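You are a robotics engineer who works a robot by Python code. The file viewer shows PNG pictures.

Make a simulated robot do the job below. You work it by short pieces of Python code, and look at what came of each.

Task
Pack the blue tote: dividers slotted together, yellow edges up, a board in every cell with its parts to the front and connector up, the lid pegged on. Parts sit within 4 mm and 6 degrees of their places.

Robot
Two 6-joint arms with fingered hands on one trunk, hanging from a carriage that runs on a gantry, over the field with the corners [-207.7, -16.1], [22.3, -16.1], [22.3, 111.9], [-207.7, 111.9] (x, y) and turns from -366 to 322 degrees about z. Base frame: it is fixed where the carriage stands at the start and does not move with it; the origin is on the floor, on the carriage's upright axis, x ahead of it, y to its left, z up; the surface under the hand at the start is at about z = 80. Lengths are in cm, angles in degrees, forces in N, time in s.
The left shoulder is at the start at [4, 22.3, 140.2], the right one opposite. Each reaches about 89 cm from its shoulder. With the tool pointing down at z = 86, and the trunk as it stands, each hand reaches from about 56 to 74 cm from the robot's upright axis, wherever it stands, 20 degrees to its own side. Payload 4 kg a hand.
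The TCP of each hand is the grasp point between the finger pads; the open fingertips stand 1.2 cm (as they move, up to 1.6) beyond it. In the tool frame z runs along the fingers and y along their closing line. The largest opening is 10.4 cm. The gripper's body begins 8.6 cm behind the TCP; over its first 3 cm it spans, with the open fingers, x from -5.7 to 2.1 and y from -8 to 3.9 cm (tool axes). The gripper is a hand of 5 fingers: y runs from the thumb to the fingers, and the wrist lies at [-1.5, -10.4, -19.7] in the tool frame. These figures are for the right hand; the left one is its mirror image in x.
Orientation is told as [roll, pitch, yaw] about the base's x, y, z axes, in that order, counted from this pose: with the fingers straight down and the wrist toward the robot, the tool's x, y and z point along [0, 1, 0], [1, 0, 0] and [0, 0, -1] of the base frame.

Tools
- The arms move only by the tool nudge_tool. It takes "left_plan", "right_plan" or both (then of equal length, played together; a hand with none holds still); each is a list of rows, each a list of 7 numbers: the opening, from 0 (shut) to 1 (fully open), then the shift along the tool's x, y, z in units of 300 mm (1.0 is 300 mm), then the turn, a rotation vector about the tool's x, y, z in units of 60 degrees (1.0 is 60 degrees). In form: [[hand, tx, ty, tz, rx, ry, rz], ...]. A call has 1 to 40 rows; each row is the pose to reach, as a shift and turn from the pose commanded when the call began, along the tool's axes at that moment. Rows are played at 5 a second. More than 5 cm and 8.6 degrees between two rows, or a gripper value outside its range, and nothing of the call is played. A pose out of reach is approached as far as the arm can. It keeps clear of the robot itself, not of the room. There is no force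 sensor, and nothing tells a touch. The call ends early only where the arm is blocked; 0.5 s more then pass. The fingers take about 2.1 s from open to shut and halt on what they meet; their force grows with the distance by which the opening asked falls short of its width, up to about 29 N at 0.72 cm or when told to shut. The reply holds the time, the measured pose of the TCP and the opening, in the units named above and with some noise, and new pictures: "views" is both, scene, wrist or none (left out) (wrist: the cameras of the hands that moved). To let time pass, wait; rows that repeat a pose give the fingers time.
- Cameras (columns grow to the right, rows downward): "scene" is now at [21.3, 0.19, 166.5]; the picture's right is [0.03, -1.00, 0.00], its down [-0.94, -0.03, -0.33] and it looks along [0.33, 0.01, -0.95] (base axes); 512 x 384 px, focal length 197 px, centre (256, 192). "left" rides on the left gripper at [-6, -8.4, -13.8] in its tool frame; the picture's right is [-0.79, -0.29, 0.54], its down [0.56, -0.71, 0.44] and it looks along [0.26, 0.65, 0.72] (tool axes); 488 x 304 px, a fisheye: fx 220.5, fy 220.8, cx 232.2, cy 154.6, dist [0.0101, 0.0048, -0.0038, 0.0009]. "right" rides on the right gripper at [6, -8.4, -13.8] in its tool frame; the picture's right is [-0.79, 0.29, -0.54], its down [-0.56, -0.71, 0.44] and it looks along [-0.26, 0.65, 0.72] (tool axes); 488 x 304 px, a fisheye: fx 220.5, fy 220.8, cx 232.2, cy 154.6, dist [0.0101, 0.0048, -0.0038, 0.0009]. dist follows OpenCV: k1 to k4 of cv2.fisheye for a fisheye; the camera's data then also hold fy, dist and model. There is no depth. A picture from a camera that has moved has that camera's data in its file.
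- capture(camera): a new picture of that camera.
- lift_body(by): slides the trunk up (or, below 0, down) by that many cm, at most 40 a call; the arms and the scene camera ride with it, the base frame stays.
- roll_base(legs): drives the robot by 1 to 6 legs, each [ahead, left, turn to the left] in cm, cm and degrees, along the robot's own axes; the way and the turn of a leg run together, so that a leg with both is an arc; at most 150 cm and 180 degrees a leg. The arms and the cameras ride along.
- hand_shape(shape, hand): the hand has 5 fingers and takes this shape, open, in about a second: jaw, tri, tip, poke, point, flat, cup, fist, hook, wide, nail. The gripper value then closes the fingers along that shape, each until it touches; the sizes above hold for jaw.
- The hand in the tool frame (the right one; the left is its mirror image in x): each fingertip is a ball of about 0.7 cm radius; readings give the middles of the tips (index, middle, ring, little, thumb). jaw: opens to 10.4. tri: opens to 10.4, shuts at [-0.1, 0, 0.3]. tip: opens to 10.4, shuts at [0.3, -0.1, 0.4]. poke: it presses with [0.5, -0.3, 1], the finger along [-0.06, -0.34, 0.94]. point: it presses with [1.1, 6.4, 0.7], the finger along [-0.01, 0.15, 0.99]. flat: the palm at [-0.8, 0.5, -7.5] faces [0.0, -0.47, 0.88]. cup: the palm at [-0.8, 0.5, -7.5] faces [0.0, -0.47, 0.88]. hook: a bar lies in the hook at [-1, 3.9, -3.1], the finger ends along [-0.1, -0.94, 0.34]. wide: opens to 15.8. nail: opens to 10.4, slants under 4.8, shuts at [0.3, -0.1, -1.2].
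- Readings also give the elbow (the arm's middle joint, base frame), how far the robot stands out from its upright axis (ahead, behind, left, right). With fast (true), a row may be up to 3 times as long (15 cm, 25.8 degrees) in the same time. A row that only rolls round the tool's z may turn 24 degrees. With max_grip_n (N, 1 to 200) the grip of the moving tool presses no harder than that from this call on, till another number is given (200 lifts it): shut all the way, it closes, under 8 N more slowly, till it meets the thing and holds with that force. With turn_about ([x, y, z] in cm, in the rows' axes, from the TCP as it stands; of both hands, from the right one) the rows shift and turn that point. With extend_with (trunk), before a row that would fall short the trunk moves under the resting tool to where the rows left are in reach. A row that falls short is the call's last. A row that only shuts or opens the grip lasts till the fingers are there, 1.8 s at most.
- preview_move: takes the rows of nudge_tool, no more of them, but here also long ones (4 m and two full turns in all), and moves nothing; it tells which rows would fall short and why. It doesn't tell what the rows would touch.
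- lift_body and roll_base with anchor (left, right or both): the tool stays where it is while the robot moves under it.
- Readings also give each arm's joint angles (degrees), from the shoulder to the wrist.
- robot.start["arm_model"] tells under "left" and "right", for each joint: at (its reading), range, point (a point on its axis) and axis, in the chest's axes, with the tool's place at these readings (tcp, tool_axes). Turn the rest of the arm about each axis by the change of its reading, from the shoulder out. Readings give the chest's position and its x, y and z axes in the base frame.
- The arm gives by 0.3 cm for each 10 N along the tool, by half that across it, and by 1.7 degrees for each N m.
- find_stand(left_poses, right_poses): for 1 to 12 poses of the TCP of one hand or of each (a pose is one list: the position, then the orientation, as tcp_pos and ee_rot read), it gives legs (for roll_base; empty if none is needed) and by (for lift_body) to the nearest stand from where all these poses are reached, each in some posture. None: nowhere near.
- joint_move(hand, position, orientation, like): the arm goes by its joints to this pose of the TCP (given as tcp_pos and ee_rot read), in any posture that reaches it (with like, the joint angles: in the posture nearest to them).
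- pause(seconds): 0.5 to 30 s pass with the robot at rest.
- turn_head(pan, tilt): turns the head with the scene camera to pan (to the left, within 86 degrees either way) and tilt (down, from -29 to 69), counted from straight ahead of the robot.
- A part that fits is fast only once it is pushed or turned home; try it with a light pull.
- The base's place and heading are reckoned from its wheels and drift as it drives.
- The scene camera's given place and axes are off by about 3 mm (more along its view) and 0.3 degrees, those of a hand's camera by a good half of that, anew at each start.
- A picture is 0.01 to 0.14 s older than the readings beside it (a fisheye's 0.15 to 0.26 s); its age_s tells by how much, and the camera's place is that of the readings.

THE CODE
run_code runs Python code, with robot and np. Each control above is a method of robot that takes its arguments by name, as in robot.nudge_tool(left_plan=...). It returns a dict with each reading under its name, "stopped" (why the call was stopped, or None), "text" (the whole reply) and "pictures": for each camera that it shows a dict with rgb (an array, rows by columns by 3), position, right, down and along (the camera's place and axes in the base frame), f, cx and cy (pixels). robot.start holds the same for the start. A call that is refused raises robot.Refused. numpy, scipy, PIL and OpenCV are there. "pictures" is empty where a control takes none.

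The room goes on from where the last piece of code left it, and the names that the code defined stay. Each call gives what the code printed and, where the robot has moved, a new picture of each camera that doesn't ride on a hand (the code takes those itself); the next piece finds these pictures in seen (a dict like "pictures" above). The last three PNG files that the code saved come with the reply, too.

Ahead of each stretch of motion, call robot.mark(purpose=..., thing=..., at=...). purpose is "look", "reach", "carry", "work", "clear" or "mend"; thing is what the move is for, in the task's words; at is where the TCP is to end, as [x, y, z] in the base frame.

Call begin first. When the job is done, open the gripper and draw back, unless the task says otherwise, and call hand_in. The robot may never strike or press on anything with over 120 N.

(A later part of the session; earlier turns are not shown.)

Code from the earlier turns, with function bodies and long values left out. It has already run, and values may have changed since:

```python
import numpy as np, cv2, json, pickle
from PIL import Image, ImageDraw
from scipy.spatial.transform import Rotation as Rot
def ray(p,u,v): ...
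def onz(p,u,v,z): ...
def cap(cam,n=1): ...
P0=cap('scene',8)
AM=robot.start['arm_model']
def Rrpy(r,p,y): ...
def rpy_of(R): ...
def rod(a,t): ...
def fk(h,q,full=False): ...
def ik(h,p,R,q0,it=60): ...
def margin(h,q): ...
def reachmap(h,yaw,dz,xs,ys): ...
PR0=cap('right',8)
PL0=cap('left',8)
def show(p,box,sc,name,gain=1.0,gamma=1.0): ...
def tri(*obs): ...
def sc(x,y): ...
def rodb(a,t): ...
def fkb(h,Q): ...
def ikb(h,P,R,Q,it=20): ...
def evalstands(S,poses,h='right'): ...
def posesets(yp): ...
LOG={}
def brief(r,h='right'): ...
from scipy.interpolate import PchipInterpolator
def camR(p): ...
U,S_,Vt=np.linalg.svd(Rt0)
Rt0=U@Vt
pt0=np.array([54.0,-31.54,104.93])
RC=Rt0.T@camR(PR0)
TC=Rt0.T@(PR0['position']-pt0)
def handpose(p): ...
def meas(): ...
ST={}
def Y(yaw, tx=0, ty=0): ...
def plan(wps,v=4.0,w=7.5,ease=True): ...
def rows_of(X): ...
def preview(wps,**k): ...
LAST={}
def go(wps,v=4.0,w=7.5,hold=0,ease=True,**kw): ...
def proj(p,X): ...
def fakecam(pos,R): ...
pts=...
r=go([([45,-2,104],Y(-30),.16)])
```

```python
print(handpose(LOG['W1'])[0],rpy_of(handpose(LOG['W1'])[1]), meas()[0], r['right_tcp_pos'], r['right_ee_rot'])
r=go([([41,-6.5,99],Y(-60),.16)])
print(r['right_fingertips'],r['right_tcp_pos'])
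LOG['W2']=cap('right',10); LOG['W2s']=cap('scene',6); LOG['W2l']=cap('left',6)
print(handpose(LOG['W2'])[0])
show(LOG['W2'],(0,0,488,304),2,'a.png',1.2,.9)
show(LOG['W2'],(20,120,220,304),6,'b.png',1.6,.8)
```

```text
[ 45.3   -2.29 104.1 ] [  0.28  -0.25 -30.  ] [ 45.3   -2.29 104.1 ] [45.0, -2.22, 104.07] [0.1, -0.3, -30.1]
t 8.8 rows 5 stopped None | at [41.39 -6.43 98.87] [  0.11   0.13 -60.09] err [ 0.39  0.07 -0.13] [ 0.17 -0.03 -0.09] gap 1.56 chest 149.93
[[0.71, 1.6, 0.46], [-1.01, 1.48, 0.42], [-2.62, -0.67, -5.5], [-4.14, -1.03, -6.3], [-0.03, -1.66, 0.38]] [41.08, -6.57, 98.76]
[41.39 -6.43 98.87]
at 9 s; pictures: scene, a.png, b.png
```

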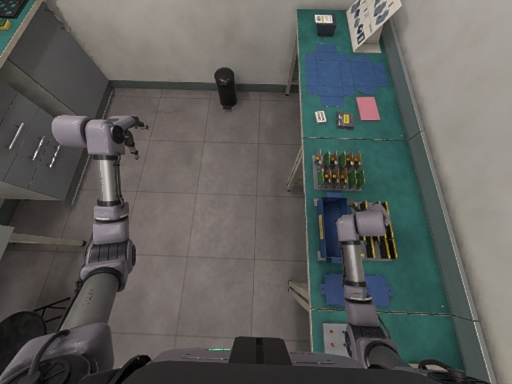

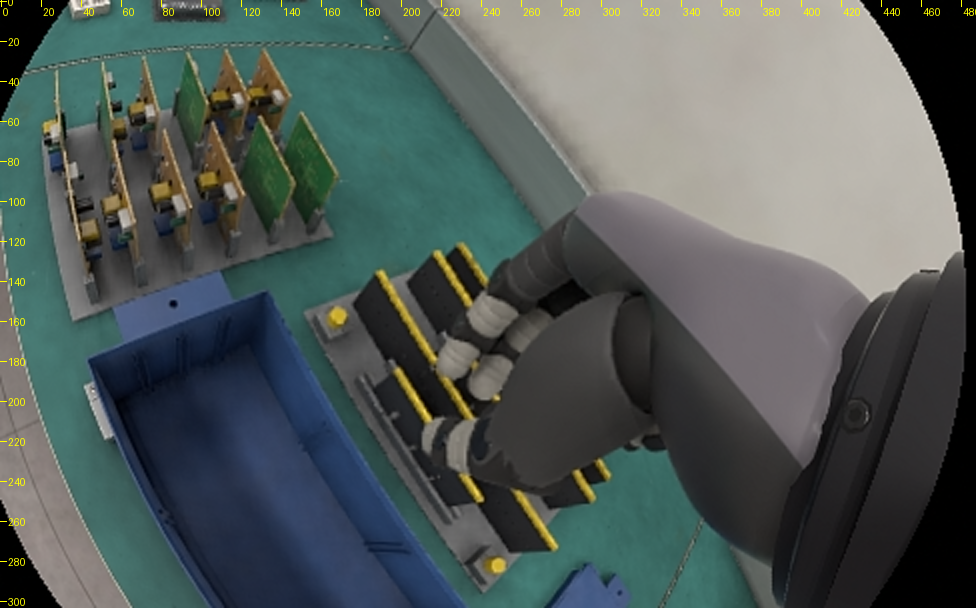

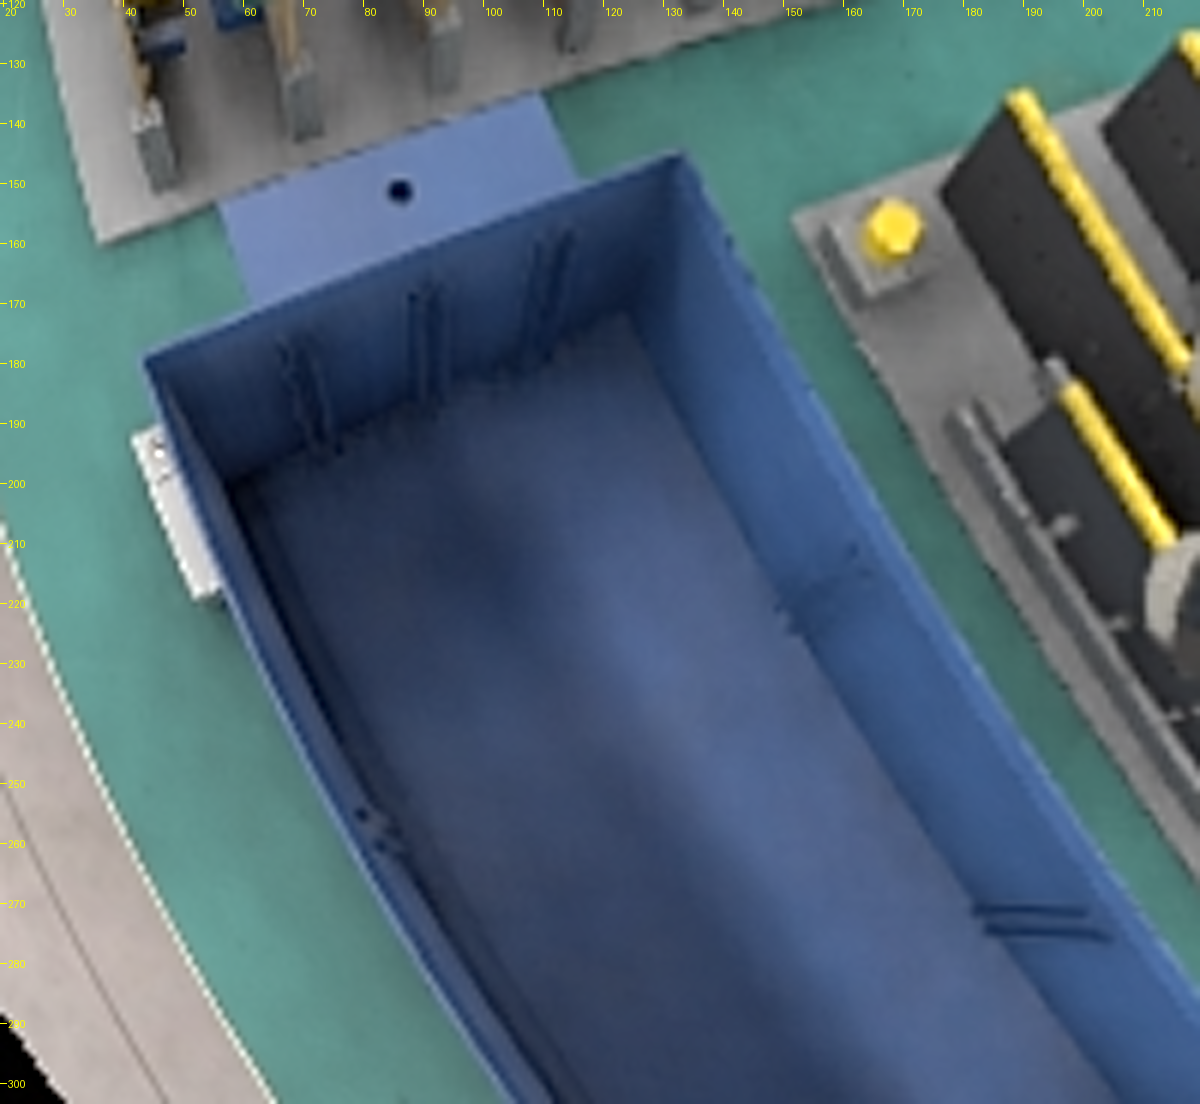

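```python
q=np.array(r['right_joint angles']); pf,Rf=fk('right',q); C=np.array(r['chest axes']).T
print(q, C@pf+r['chest position'], rpy_of(C@Rf), r['right_tcp_pos'], r['right_ee_rot'], handpose(LOG['W2'])[0], rpy_of(handpose(LOG['W2'])[1]))
def grid(items,sc=12,rad=10,name='g.png',gain=1.5,gamma=.8,cols=5):
    tiles=[]
    for p,u,v,lab in items:
        a=p['fl'] if 'fl' in p else p['rgb'].astype(float)
        n=(2*rad+1)*sc
        M=np.array([[1/sc,0,u-(n/2-.5)/sc],[0,1/sc,v-(n/2-.5)/sc]])
        t=cv2.warpAffine(a,M,(n,n),flags=cv2.INTER_CUBIC|cv2.WARP_INVERSE_MAP)
        t=(255*np.clip(t*gain/255,0,1)**gamma).astype(np.uint8)
        im=Image.fromarray(t);d=ImageDraw.Draw(im);c=n/2-.5
        for a0,a1 in((3,10),(-10,-3)):
            d.line([c+a0,c,c+a1,c],fill=(255,0,0)); d.line([c,c+a0,c,c+a1],fill=(255,0,0))
        d.text((2,2),'%s %.1f,%.1f'%(lab,u,v),fill=(255,255,255)); d.rectangle([0,0,n-1,n-1],outline=(0,0,0))
        tiles.append(np.array(im))
    while len(tiles)%cols: tiles.append(np.zeros_like(tiles[0]))
    G=np.vstack([np.hstack(tiles[i:i+cols]) for i in range(0,len(tiles),cols)])
    Image.fromarray(G).save(name)
def px(box,sc,x,y): return box[0]+x/sc-.5, box[1]+y/sc-.5
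b1=(60,130);b2=(20,120);b0=(90,140)
OBS={
'hole':[('A0_r',*px(b0,6,430,711)),('W1',*px(b1,6,547,247)),('W2',*px(b2,6,400,191)),('PR0',3.7,109.7)],
'cFR':[('A0_r',*px(b0,6,234,653)),('W1',*px(b1,6,306,268)),('W2',*px(b2,6,142,358))],
'cBR':[('A0_r',*px(b0,6,582,827)),('W1',*px(b1,6,770,313)),('W2',*px(b2,6,684,151)),('PR0',19.5,136.3)],
'tabF':[('A0_r',*px(b0,6,340,627)),('W1',*px(b1,6,409,191)),('W2',*px(b2,6,216,204))],
'tabB':[('A0_r',*px(b0,6,541,734)),('W1',*px(b1,6,680,222)),('W2',*px(b2,6,540,91)),('PR0',21.3,118.3)],
'peg1':[('A0_r',*px(b0,6,668,931)),('W1',*px(b1,6,903,440)),('W2',*px(b2,6,896,226)),('PR0',49,185.3)],
'rk1':[('A0_r',*px(b0,6,271,490)),('W1',*px(b1,6,275,161)),('W2',*px(b2,6,98,244)),('PR0',16.3,100)],
'dk1':[('A0_r',*px(b0,6,626,864)),('W1',*px(b1,6,826,395)),('W2',*px(b2,6,791,216)),('PR0',53.3,176)],
}
LOG['PR0']=PR0;LOG['P0']=P0;LOG['PL0']=PL0
for k,o in OBS.items():
    print(k,tri(*[(LOG[a],u,v) for a,u,v in o]),tri(*[(LOG[a],u,v) for a,u,v in o[:3]]))
```

```text
[ -9.   10.2   0.  103.  -23.2 -77.1  65.5] [41.29 -6.48 98.81] [  0.07  -0.06 -60.18] [41.08, -6.57, 98.76] [0.1, 0.0, -60.2] [41.39 -6.43 98.87] [  0.11   0.13 -60.09]
hole (array([53.71, -0.27, 88.46]), [0.08, 0.16, 0.15, 0.1]) (array([53.79, -0.3 , 88.32]), [0.08, 0.14, 0.15])
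cFR (array([52.44,  5.64, 88.62]), [0.2, 0.14, 0.18]) (array([52.44,  5.64, 88.62]), [0.2, 0.14, 0.18])
cBR (array([52.5 , -6.15, 88.41]), [0.06, 0.2, 0.18, 0.07]) (array([52.55, -6.2 , 88.31]), [0.06, 0.18, 0.19])
tabF (array([54.73,  3.28, 88.59]), [0.13, 0.11, 0.14]) (array([54.73,  3.28, 88.59]), [0.13, 0.11, 0.14])
tabB (array([54.8 , -3.85, 88.27]), [0.13, 0.24, 0.13, 0.13]) (array([54.68, -3.7 , 88.7 ]), [0.1, 0.17, 0.19])
peg1 (array([ 50.85, -12.82,  82.81]), [0.05, 0.2, 0.23, 0.01]) (array([ 50.86, -12.82,  82.8 ]), [0.05, 0.19, 0.23])
rk1 (array([59.32,  6.51, 79.92]), [0.2, 0.08, 0.23, 0.11]) (array([59.56,  6.5 , 79.44]), [0.21, 0.08, 0.19])
dk1 (array([ 52.97, -11.48,  80.3 ]), [0.13, 0.26, 0.19, 0.03]) (array([ 52.8 , -11.16,  80.98]), [0.09, 0.21, 0.24])
at 9 s; pictures: none, as the robot has not moved
```

```python
def show2(p,box,sc,name,pts=None,lines=None,gain=1.3,gamma=.8):
    im=show(p,box,sc,None,gain,gamma); d=ImageDraw.Draw(im)
    def T(X): 
        uv=proj(p,X); return (uv-np.array(box[:2])+.5)*sc-.5
    if lines:
        for L in lines:
            a,b=np.array(L[0],float),np.array(L[1],float); col=L[2] if len(L)>2 else (255,0,0)
            n=max(2,int(np.linalg.norm(b-a)*2)); U=T(a+np.linspace(0,1,n)[:,None]*(b-a))
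            d.line([tuple(u) for u in U],fill=col,width=1)
    if pts is not None:
        for u in T(pts): d.ellipse([u[0]-2,u[1]-2,u[0]+2,u[1]+2],outline=(255,0,255))
    im.save(name); return im
p=LOG['W2']; hp,hR=handpose(p)
tips=np.array(r['right_fingertips'])
W=lambda X: hp+np.array(X)@hR.T
lines=[]
for y in range(-6,5): lines.append((W([0,y,1]),W([0,y,-6]),(255,0,0) if y==0 else (0,200,255)))
for z in range(-6,2): lines.append((W([0,-6,z]),W([0,4,z]),(255,0,0) if z==0 else (0,200,255)))
show2(p,(195,85,355,265),6,'a.png',pts=W(tips),lines=lines)
show(p,(55,145,125,205),16,'b.png',3.0,.9)
show(p,(135,195,215,290),12,'c.png',2.0,1.2)
```

```text
at 9 s; pictures: a.png, b.png, c.png
```

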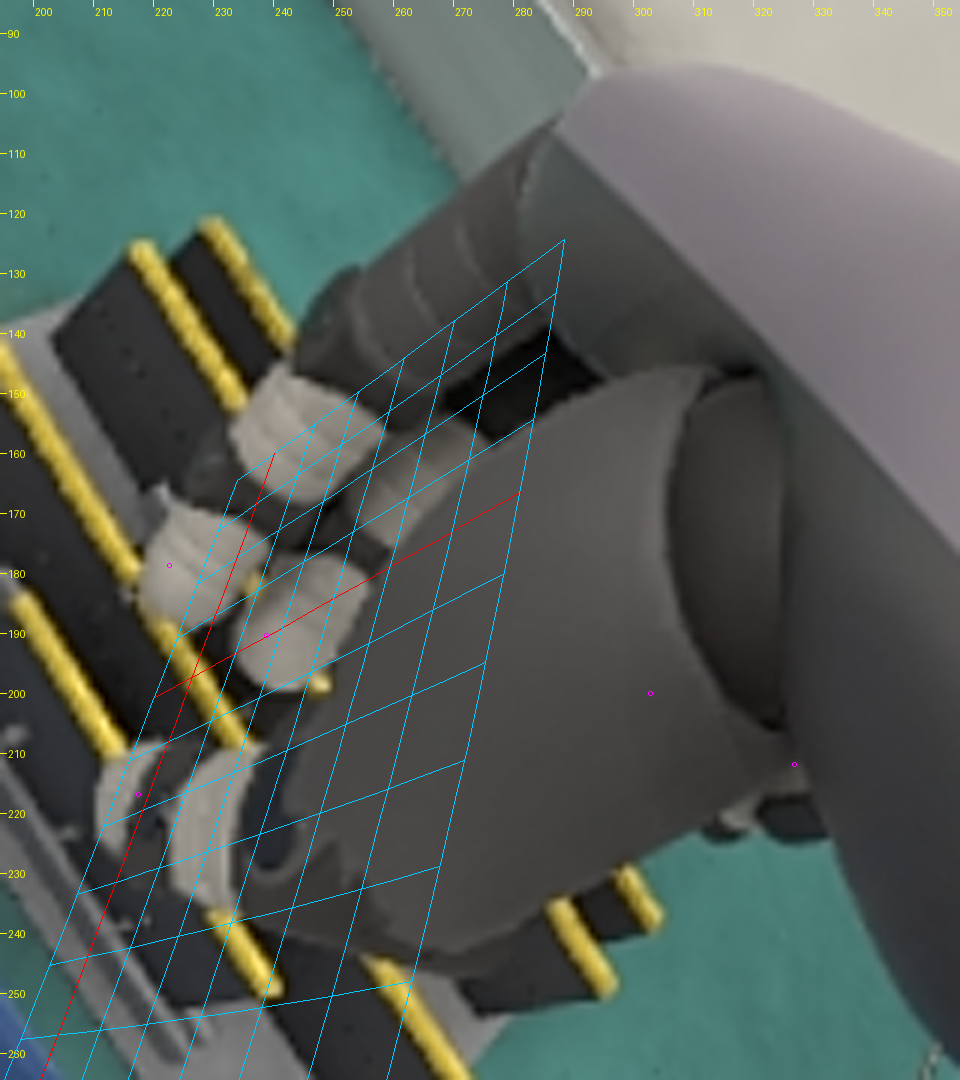

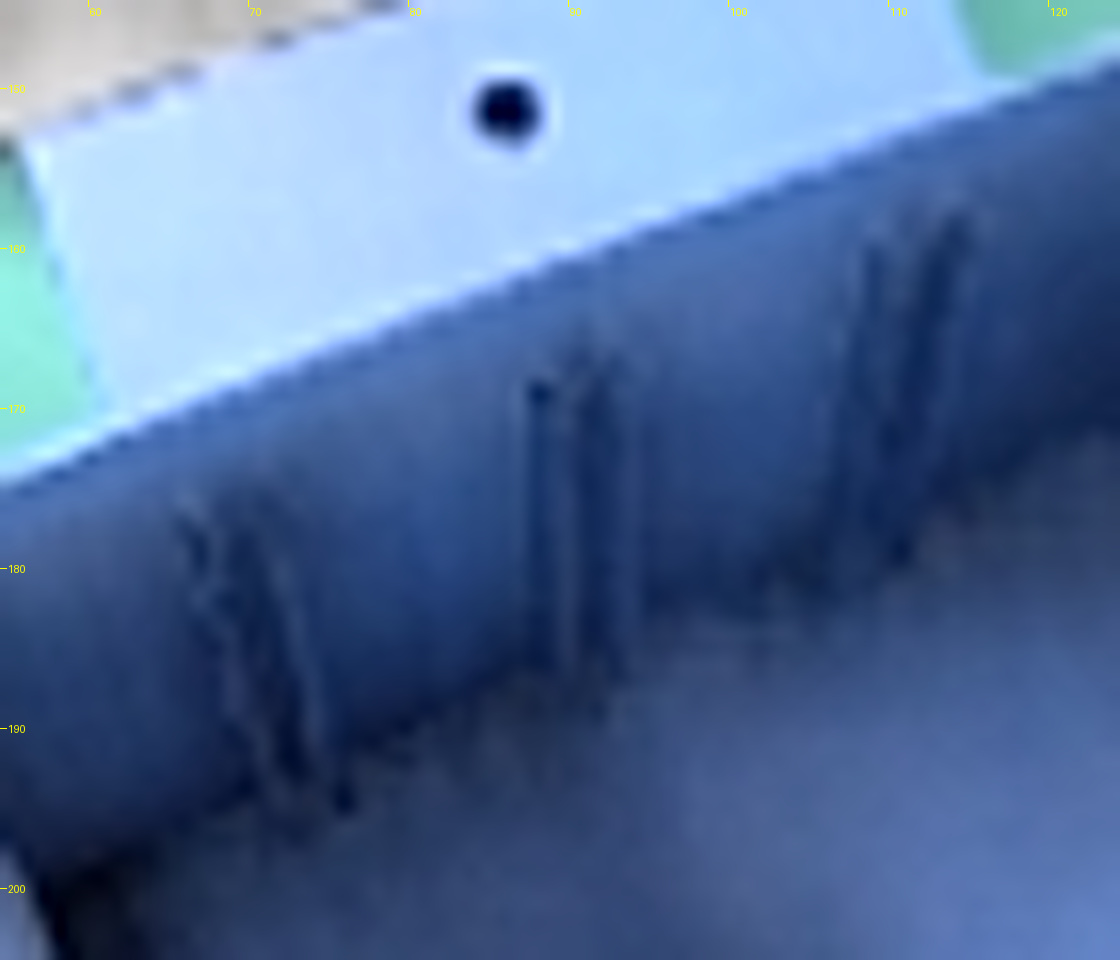

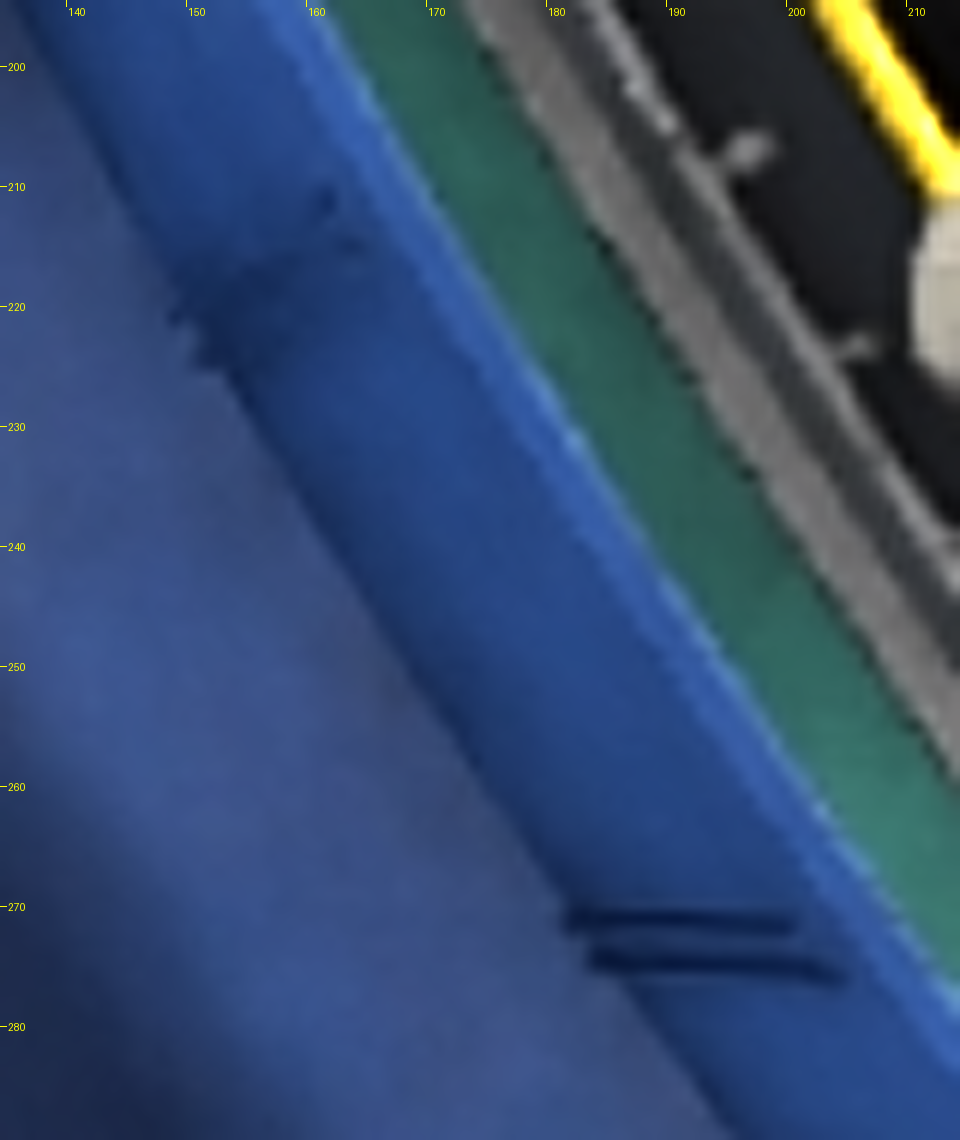

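```python
TC=np.array([6.0,-8.4,-13.8])
VW={}
def snap(name,n=10,scene=False):
    p=cap('right',n); r=LAST['r']
    p['cmd']=(ST['p'].copy(),ST['R'].copy()); p['tcp']=(np.array(r['right_tcp_pos']),Rrpy(*r['right_ee_rot'])); p['tips']=np.array(r['right_fingertips']); p['gap']=r['right_finger_gap']
    LOG[name]=p
    if scene: LOG[name+'s']=cap('scene',6)
    return p
LOG['W2']['cmd']=(np.array([41,-6.5,99]),Y(-60)); LOG['W2']['tcp']=(np.array([41.08,-6.57,98.76]),Rrpy(.1,0,-60.2)); LOG['W2']['tips']=tips
LOG['W1']['cmd']=(np.array([45,-2,104.]),Y(-30)); LOG['W1']['tcp']=(np.array([45.0,-2.22,104.07]),Rrpy(.1,-.3,-30.1))
LOG['A0_r']['tcp']=(np.array([55.95,3.4,114.96]),Rrpy(0,0,.3)); LOG['A0_r']['cmd']=(np.array([56.01,3.41,115.08]),Rrpy(.07,.05,.26))
LOG['PR0']['tcp']=(np.array([54.05,-31.67,104.93]),Rrpy(-.1,-.1,0)); LOG['PR0']['cmd']=(pt0,Rt0)
LOG['up_r']['tcp']=(np.array([53.99,-31.5,114.91]),Rrpy(-.1,-.1,0)); LOG['up_r']['cmd']=(pt0+[0,0,10],Rt0)
r=go([([39.3,-15.8,91],Y(-90),.16)])
p=snap('W3',scene=True); print(p['tcp'][0],r['right_ee_rot'])
show(p,(0,0,488,304),2,'a.png',1.2,.9)
show(p,(40,70,240,304),5,'b.png',1.6,.7)
show(p,(200,170,400,304),6,'c.png',1.6,.7)
```

```text
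t 10.4 rows 6 stopped None | at [ 39.52 -16.    90.86] [  0.31  -0.1  -90.1 ] err [ 0.22 -0.2  -0.14] [-0.1  -0.31 -0.1 ] gap 1.56 chest 149.93
[ 39.48 -15.98  90.84] [0.2, -0.2, -90.1]
at 10 s; pictures: scene, a.png, b.png, c.png
```

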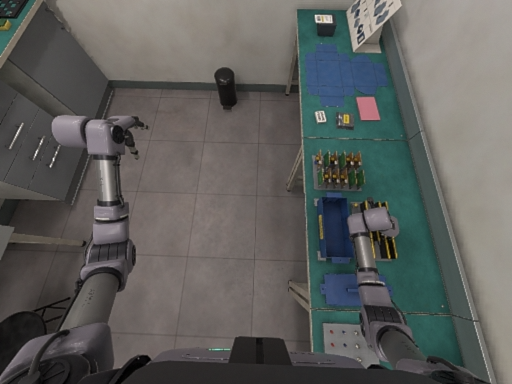

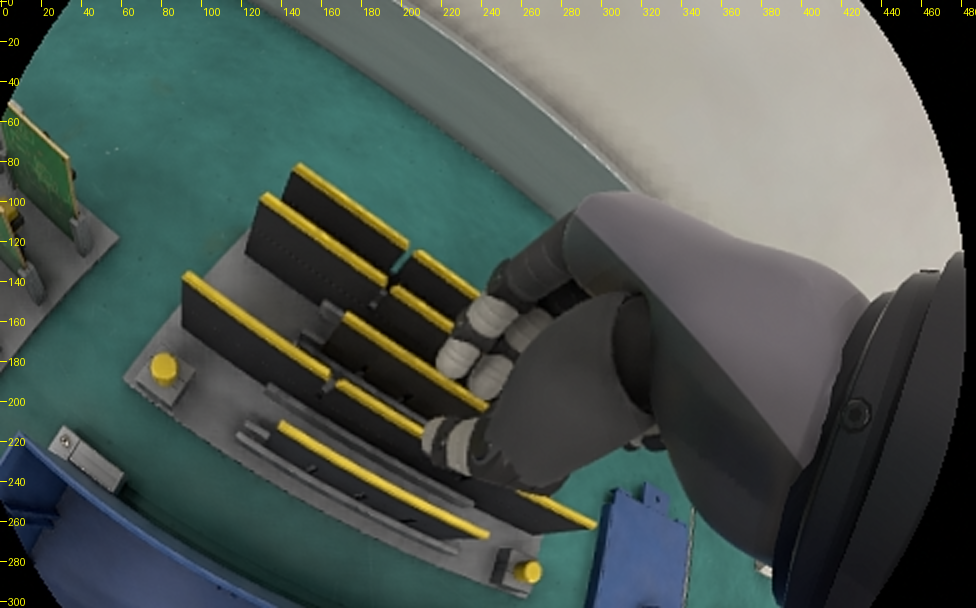

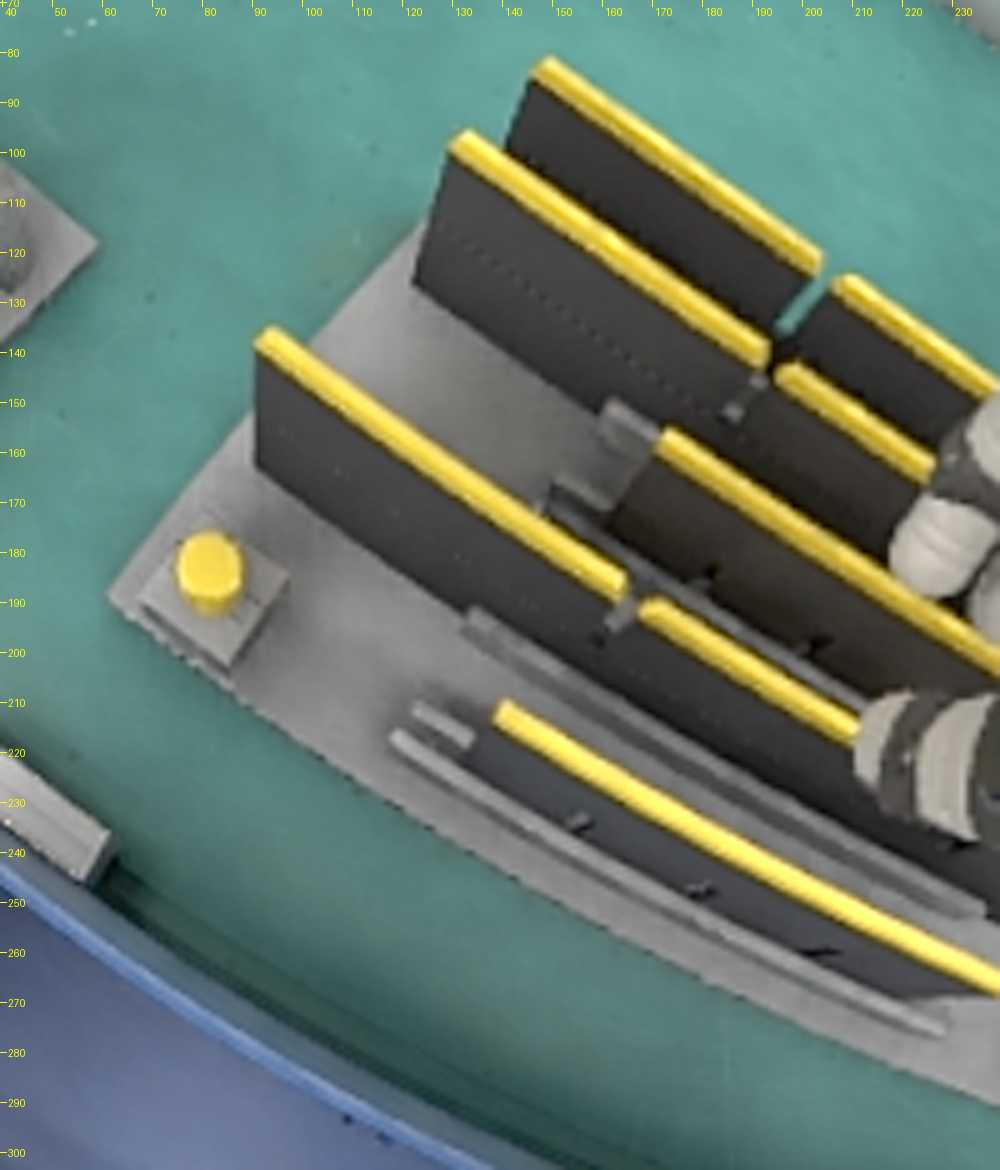

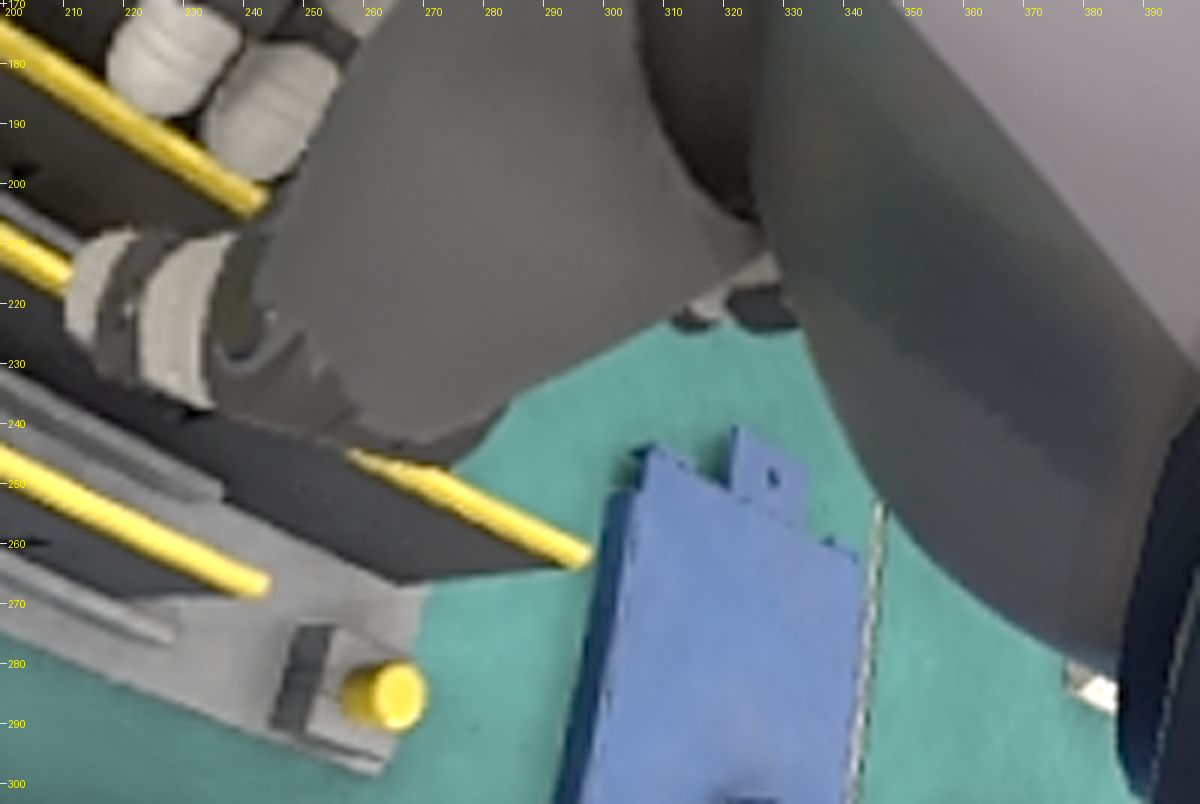

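```python
from scipy.optimize import least_squares
from scipy.ndimage import map_coordinates, gaussian_filter
def Rz(a): a=np.radians(a); return np.array([[np.cos(a),-np.sin(a),0],[np.sin(a),np.cos(a),0],[0,0,1]])
def RV(v): return Rot.from_rotvec(np.radians(v)).as_matrix()
def box(F,lo,hi,mat):  # F=(origin,R)
    lo=np.array(lo,float);hi=np.array(hi,float); return (F[0]+F[1]@((lo+hi)/2),F[1],(hi-lo)/2,mat)
EDG=[(a,s1,s2) for a in range(3) for s1 in(-1,1) for s2 in(-1,1)]
def edge_local(e):
    a,s1,s2=e; b,c=(a+1)%3,(a+2)%3; m=np.zeros(3); m[b]=s1;m[c]=s2; d=np.zeros(3); d[a]=1; return m,d,b,c
def occl(o,X,boxes,eps=.03):
    D=X-o; L=np.linalg.norm(D,axis=1); D=D/L[:,None]; out=np.zeros(len(X),bool)
    for c,R,h,m in boxes.values():
        ol=R.T@(o-c); Dl=D@R; Dl[np.abs(Dl)<1e-9]=1e-9; hh=np.maximum(h-.01,1e-3)
        t1=(-hh-ol)/Dl;t2=(hh-ol)/Dl; tn=np.minimum(t1,t2).max(1); tf=np.maximum(t1,t2).min(1)
        out|=(tn<tf)&(tf>0)&(tn<L-eps)
    return out
def chan(p,m):
    key='ch_'+m
    if key not in p:
        a=p['fl']; R,G,B=a[...,0],a[...,1],a[...,2]
        p[key]={'yellow':(R+G)/2-B,'blue':B-G,'gray':R-G,'lum':(R+G+B)/3,'dark':-(R+G+B)/3,'red':R}[m]
    return p[key]
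HM=np.zeros((304,488),np.uint8)
cv2.fillPoly(HM,[np.array([(214,178),(222,160),(240,135),(250,122),(290,92),(330,90),(420,125),(488,110),(488,304),(382,304),(375,286),(345,262),(330,230),(305,229),(285,242),(272,251),(240,246),(215,238),(206,220),(212,205),(228,200)])],1)
HM0=HM.copy(); cv2.fillPoly(HM0,[np.array([(226,140),(250,115),(300,150),(320,230),(280,265),(240,282),(190,290),(186,268),(225,215),(245,165)])],1)
def validmask(p):
    if 'vm' not in p:
        yy,xx=np.mgrid[:304,:488]; v=(np.hypot(xx-232.2,yy-154.6)<240)&(xx>3)&(xx<484)&(yy>3)&(yy<300)
        p['vm']=v&((HM0 if p.get('gap',10)>4 else HM)==0)
    return p['vm']
def findedges(p,cam,boxes,use,rad=2.0,thr=6,step=3):
    """silhouette samples: returns list (boxname, local unit coords, measured uv, normal)"""
    out=[];o=cam['position'];vm=validmask(p)
    for name,(c,R,h,mat) in boxes.items():
        if not use(name): continue
        ol=R.T@(o-c)
        for e in EDG:
            m,d,b,cc=edge_local(e)
            f1=ol[b]*m[b]>h[b]; f2=ol[cc]*m[cc]>h[cc]
            if f1==f2: continue
            if use(name) is not True and not use(name)(e): continue
            ends=proj(cam,[c+R@((m-d)*h),c+R@(m*h),c+R@((m+d)*h)]); L=np.linalg.norm(np.diff(ends,axis=0),axis=1).sum()
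            if L<2.0 or L>2000: continue
            n=max(1,int((L-3)/step)); s=((np.arange(n)+.5)/n*2-1)*max(0,1-3/L)
            loc=m+s[:,None]*d; X=c+(loc*h)@R.T; U=proj(cam,X); T=proj(cam,X+R@d*.05)-U; T/=np.linalg.norm(T,axis=1)[:,None]
            N=np.c_[-T[:,1],T[:,0]]; outw=np.zeros(3); outw[b]=m[b]; outw[cc]=m[cc]
            sg=np.sign(((proj(cam,X+R@outw*.02)-U)*N).sum(1)); N*=sg[:,None]
            ok=(U[:,0]>3)&(U[:,0]<484)&(U[:,1]>3)&(U[:,1]<300)
            ok[ok]&=vm[U[ok,1].round().astype(int),U[ok,0].round().astype(int)]
            if not ok.any(): continue
            ok[ok]&=~occl(o,X[ok],{k:v for k,v in boxes.items() if k!=name})
            if not ok.any(): continue
            ts=np.arange(-rad-1,rad+1.01,.25); img=chan(p,mat)
            Uo,No,To=U[ok],N[ok],T[ok]; prof=0
            for al in((-1,0,1) if L>6 else (0,)):
                Pp=Uo[:,None]+No[:,None]*ts[None,:,None]+al*To[:,None]
                prof=prof+map_coordinates(img,[Pp[...,1],Pp[...,0]],order=1,mode='nearest')/(3 if L>6 else 1)
            g=(prof[:,:-6]-prof[:,6:])/1.5; tg=ts[3:-3]
            for i in range(len(Uo)):
                j=g[i].argmax()
                if j<1 or j>len(tg)-2 or g[i,j]<thr: continue
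                w=np.clip(g[i]-.6*g[i,j],0,None)*(np.abs(tg-tg[j])<=1.26)
                t=(w*tg).sum()/w.sum()
                out.append((name,loc[ok][i],Uo[i]+No[i]*t,No[i]))
    return out
def drawboxes(p,cam,boxes,bx,sc,name,gain=1.4,gamma=.8,ms=None,pts=None):
    im=show(p,bx,sc,None,gain,gamma); d=ImageDraw.Draw(im); o=cam['position']
    tf=lambda U:(U-np.array(bx[:2])+.5)*sc-.5
    for nm,(c,R,h,mat) in boxes.items():
        ol=R.T@(o-c)
        for e in EDG:
            m,dd,b,cc=edge_local(e)
            if not(ol[b]*m[b]>h[b] or ol[cc]*m[cc]>h[cc]): continue
            n=max(3,int(h[e[0]]*2*sc/1.2)); X=c+((m+np.linspace(-1,1,n)[:,None]*dd)*h)@R.T
            X=X[~occl(o,X,{k:v for k,v in boxes.items() if k!=nm})]
            if len(X):
                for u in tf(proj(cam,X)): d.point(tuple(u),fill=(255,40,40)); d.point((u[0]+1,u[1]),fill=(255,40,40))
    if ms:
        for m in ms: u=tf(m[2]); d.ellipse([u[0]-1,u[1]-1,u[0]+1,u[1]+1],fill=(0,255,255))
    if pts is not None:
        for u in tf(proj(cam,pts)): d.ellipse([u[0]-2,u[1]-2,u[0]+2,u[1]+2],outline=(255,0,255))
    if name: im.save(name)
    return im
b3=(40,70);b4=(200,170)
OBS['dk1'].append(('W3',*px(b3,5,107,594))); OBS['peg1'].append(('W3',*px(b3,5,210,565)))
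OBS['L1']=[('W3',*px(b3,5,264,335)),('W2',*px(b2,6,1018,92)),('W1',*px(b1,6,1042,373)),('PR0',66,184.8),('A0_r',*px(b0,6,797,938))]
OBS['L2']=[('W3',*px(b3,5,458,137)),('W2',*px((195,85),6,137,242)),('PR0',101.5,210.3)]
OBS['L3']=[('W3',*px(b3,5,540,64)),('W2',*px((195,85),6,208,219)),('PR0',120.4,222.8)]
OBS['S1']=[('W3',*px(b3,5,499,708)),('W2',*px(b2,6,1067,384)),('PR0',20.2,212.5)]
OBS['S1b']=[('W3',*px(b4,6,270,582)),('W2',*px((195,85),6,274,994)),('W1',*px(b1,6,1051,1020))]
OBS['L1b']=[('W3',*px(b4,6,592,552)),('W2',277.5,274.3)]
OBS['peg2']=[('W3',*px(b4,6,400,695)),('W2',248.5,282.3)]
OBS['rk2']=[('W3',*px(b3,5,100,243)),('W2',166,118.3),('W1',*px(b1,6,968,240)),('PR0',101.3,171)]
VIEWS=['PR0','A0_r','W1','W2','W3']
def prior(p):
    a,Ra=handpose(p); L=[(a,Ra),p['tcp'],p['cmd']]
    return np.mean([l[0] for l in L],0),Rot.from_matrix([l[1] for l in L]).mean().as_matrix()
def mkcam(pos,R,mount):
    p={k:PR0[k] for k in('f','fy','cx','cy','dist','model')}; M=R@RC@RV(mount[3:])
    p.update(position=np.array(pos)+R@(TC+mount[:3]),right=M[:,0],down=M[:,1],along=M[:,2]); return p
PRI={k:prior(LOG[k]) for k in VIEWS}
names=list(OBS); X0=np.array([tri(*[(LOG[a],u,v) for a,u,v in OBS[k]])[0] for k in names])
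def unpack(x):
    mount=x[:6]; cams={}
    for i,k in enumerate(VIEWS):
        d=x[6+6*i:12+6*i]; cams[k]=mkcam(PRI[k][0]+d[:3],RV(d[3:])@PRI[k][1],mount)
    return mount,cams,x[6+6*len(VIEWS):].reshape(-1,3)
def res(x):
    mount,cams,X=unpack(x); r=[mount/np.r_[[.2]*3,[.25]*3]]
    for i,k in enumerate(VIEWS): r.append(x[6+6*i:12+6*i]/(np.r_[.4,.4,.1,.15,.15,.4] if k=='PR0' else np.r_[[.09]*3,[.12]*3]))
    for k,Xk in zip(names,X):
        for a,u,v in OBS[k]: r.append((proj(cams[a],Xk)[0]-[u,v])/.4)
    return np.concatenate(r)
sol=least_squares(res,np.r_[np.zeros(6+6*len(VIEWS)),X0.ravel()],loss='soft_l1')
mount,cams,X=unpack(sol.x); print('mount',mount); print(sol.x[6:6+6*len(VIEWS)].reshape(-1,6))
for k,Xk in zip(names,X): print(k,Xk,[round(float(np.linalg.norm(proj(cams[a],Xk)[0]-[u,v])),1) for a,u,v in OBS[k]])
```

```text
mount [-0.04 -0.22 -0.    0.03  0.04 -0.07]
[[-0.15 -0.12 -0.01 -0.02  0.04 -0.44]
 [ 0.   -0.   -0.02 -0.01 -0.01 -0.03]
 [-0.05 -0.06  0.    0.01 -0.   -0.17]
 [ 0.11  0.08  0.08 -0.02 -0.05  0.48]
 [-0.03 -0.   -0.05  0.01  0.03  0.07]]
hole [53.6  -0.22 88.15] [0.3, 0.2, 0.0, 0.0]
cFR [52.23  5.74 88.46] [0.3, 0.1, 0.1]
cBR [52.36 -6.16 88.15] [0.3, 0.1, 0.3, 0.1]
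tabF [54.51  3.39 88.49] [0.1, 0.2, 0.1]
tabB [54.72 -3.84 87.99] [0.5, 0.3, 0.4, 0.5]
peg1 [ 50.71 -12.89  82.57] [0.2, 0.3, 0.5, 0.1, 0.2]
rk1 [59.29  6.6  79.49] [0.3, 0.6, 0.2, 0.2]
dk1 [ 52.86 -11.56  80.  ] [0.4, 0.2, 0.3, 0.1, 0.2]
L1 [ 51.87 -16.14  85.9 ] [0.2, 0.5, 0.3, 0.0, 0.3]
L2 [ 51.86 -22.62  85.93] [0.1, 0.1, 0.1]
L3 [ 51.84 -25.89  85.89] [0.2, 0.1, 0.1]
S1 [ 44.43 -12.83  85.99] [0.1, 0.2, 0.2]
S1b [ 32.93 -12.87  86.  ] [0.1, 0.3, 0.2]
L1b [ 25.4  -16.08  85.99] [0.2, 0.4]
peg2 [ 26.75 -12.69  82.69] [0.2, 0.3]
rk2 [ 59.04 -18.13  79.88] [0.2, 1.1, 0.6, 0.1]
at 10 s; pictures: none, as the robot has not moved
```

```python
pn=cap('right',4); print('frame diff',np.abs(pn['fl']-LOG['W3']['fl']).mean(),pn['position'],LOG['W3']['position'])
PAR=dict(tx=38.65,ty=-.2,tyaw=0,Lx=13.7,Ly=5.95,zr=88.3,tabx=2.3,taby=3.6,tabh=.6,
  rx=38.65,ry=-19.4,ryaw=0,rhx=14.2,rhy=7.9,rz=80.2,
  dt=.15,dband=.3,dz=85.95,LL=13.25,SL=5.75,
  L1x=0,L1y=3.25,L2x=0,L2y=-3.25,L3x=0,L3y=-6.5,S1x=0,S1y=6.5,S2x=0,S2y=0,slot=4.45,slw=.2,
  bx=68.9,by=-5.8,byaw=0,bhx=9.9,bhy=12.3)
def frames(P):
    return (np.array([P['tx'],P['ty'],0]),Rz(P['tyaw'])),(np.array([P['rx'],P['ry'],0]),Rz(P['ryaw'])),(np.array([P['bx'],P['by'],0]),Rz(P['byaw']))
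def toteboxes(P,F):
    B={};Lx,Ly,zr=P['Lx'],P['Ly'],P['zr'];t=P.get('wt',.25);z0=P['rz']-.4
    B['tF']=box(F,[-Lx,Ly-t,z0],[Lx,Ly,zr],'blue');B['tB']=box(F,[-Lx,-Ly,z0],[Lx,-Ly+t,zr],'blue')
    B['tR']=box(F,[Lx-t,-Ly,z0],[Lx,Ly,zr],'blue');B['tL']=box(F,[-Lx,-Ly,z0],[-Lx+t,Ly,zr],'blue')
    B['tabR']=box(F,[Lx,-P['taby'],zr-P['tabh']],[Lx+P['tabx'],P['taby'],zr],'blue')
    B['tabL']=box(F,[-Lx-P['tabx'],-P['taby'],zr-P['tabh']],[-Lx,P['taby'],zr],'blue')
    B['floor']=box(F,[-Lx,-Ly,z0],[Lx,Ly,P.get('zf',z0+.3)],'blue')
    return B
def model(P,skip=()):
    FT,FR,FB=frames(P); B=toteboxes(P,FT)
    B['rack']=box(FR,[-P['rhx'],-P['rhy'],P['rz']-.4],[P['rhx'],P['rhy'],P['rz']],'gray')
    B['brack']=box(FB,[-P['bhx'],-P['bhy'],P['rz']-.4],[P['bhx'],P['bhy'],P['rz']],'gray')
    for k in('L1','L2','L3','S1','S2'):
        if k in skip: continue
        x,y=P[k+'x'],P[k+'y']; h=P['LL'] if k[0]=='L' else P['SL']; t=P['dt']
        B['d'+k]=box(FR,[x-h,y-t,P['rz']],[x+h,y+t,P['dz']-P['dband']],'dark')
        segs=[(-h,h)] if k[0]=='S' else [(-h,-P['slot']-P['slw']),(-P['slot']+P['slw'],P['slot']-P['slw']),(P['slot']+P['slw'],h)]
        for i,(a,b) in enumerate(segs): B['y%s%d'%(k,i)]=box(FR,[x+a,y-t,P['dz']-P['dband']],[x+b,y+t,P['dz']],'yellow')
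    return B
def topedge(e):
    m,d,b,c=edge_local(e); return m[2]>0 or e[0]==2
def toponly(e):
    m,d,b,c=edge_local(e); return m[2]>0
def use(n):
    if n[0]=='y': return True
    if n in('tF','tB','tR','tL','tabR','tabL'): return topedge
    if n in('rack','brack'): return toponly
    return False
B=model(PAR)
drawboxes(LOG['W3'],cams['W3'],B,(0,70,320,304),4,'a.png',ms=findedges(LOG['W3'],cams['W3'],B,use))
drawboxes(LOG['W2'],cams['W2'],B,(0,70,320,304),4,'b.png',ms=findedges(LOG['W2'],cams['W2'],B,use))
drawboxes(LOG['PR0'],cams['PR0'],B,(0,70,200,304),4,'c.png',ms=findedges(LOG['PR0'],cams['PR0'],B,use))
```

```text
frame diff 1.7895780530989358 [ 45.46  -7.59 104.68] [ 45.46  -7.59 104.68]
at 10 s; pictures: a.png, b.png, c.png
```

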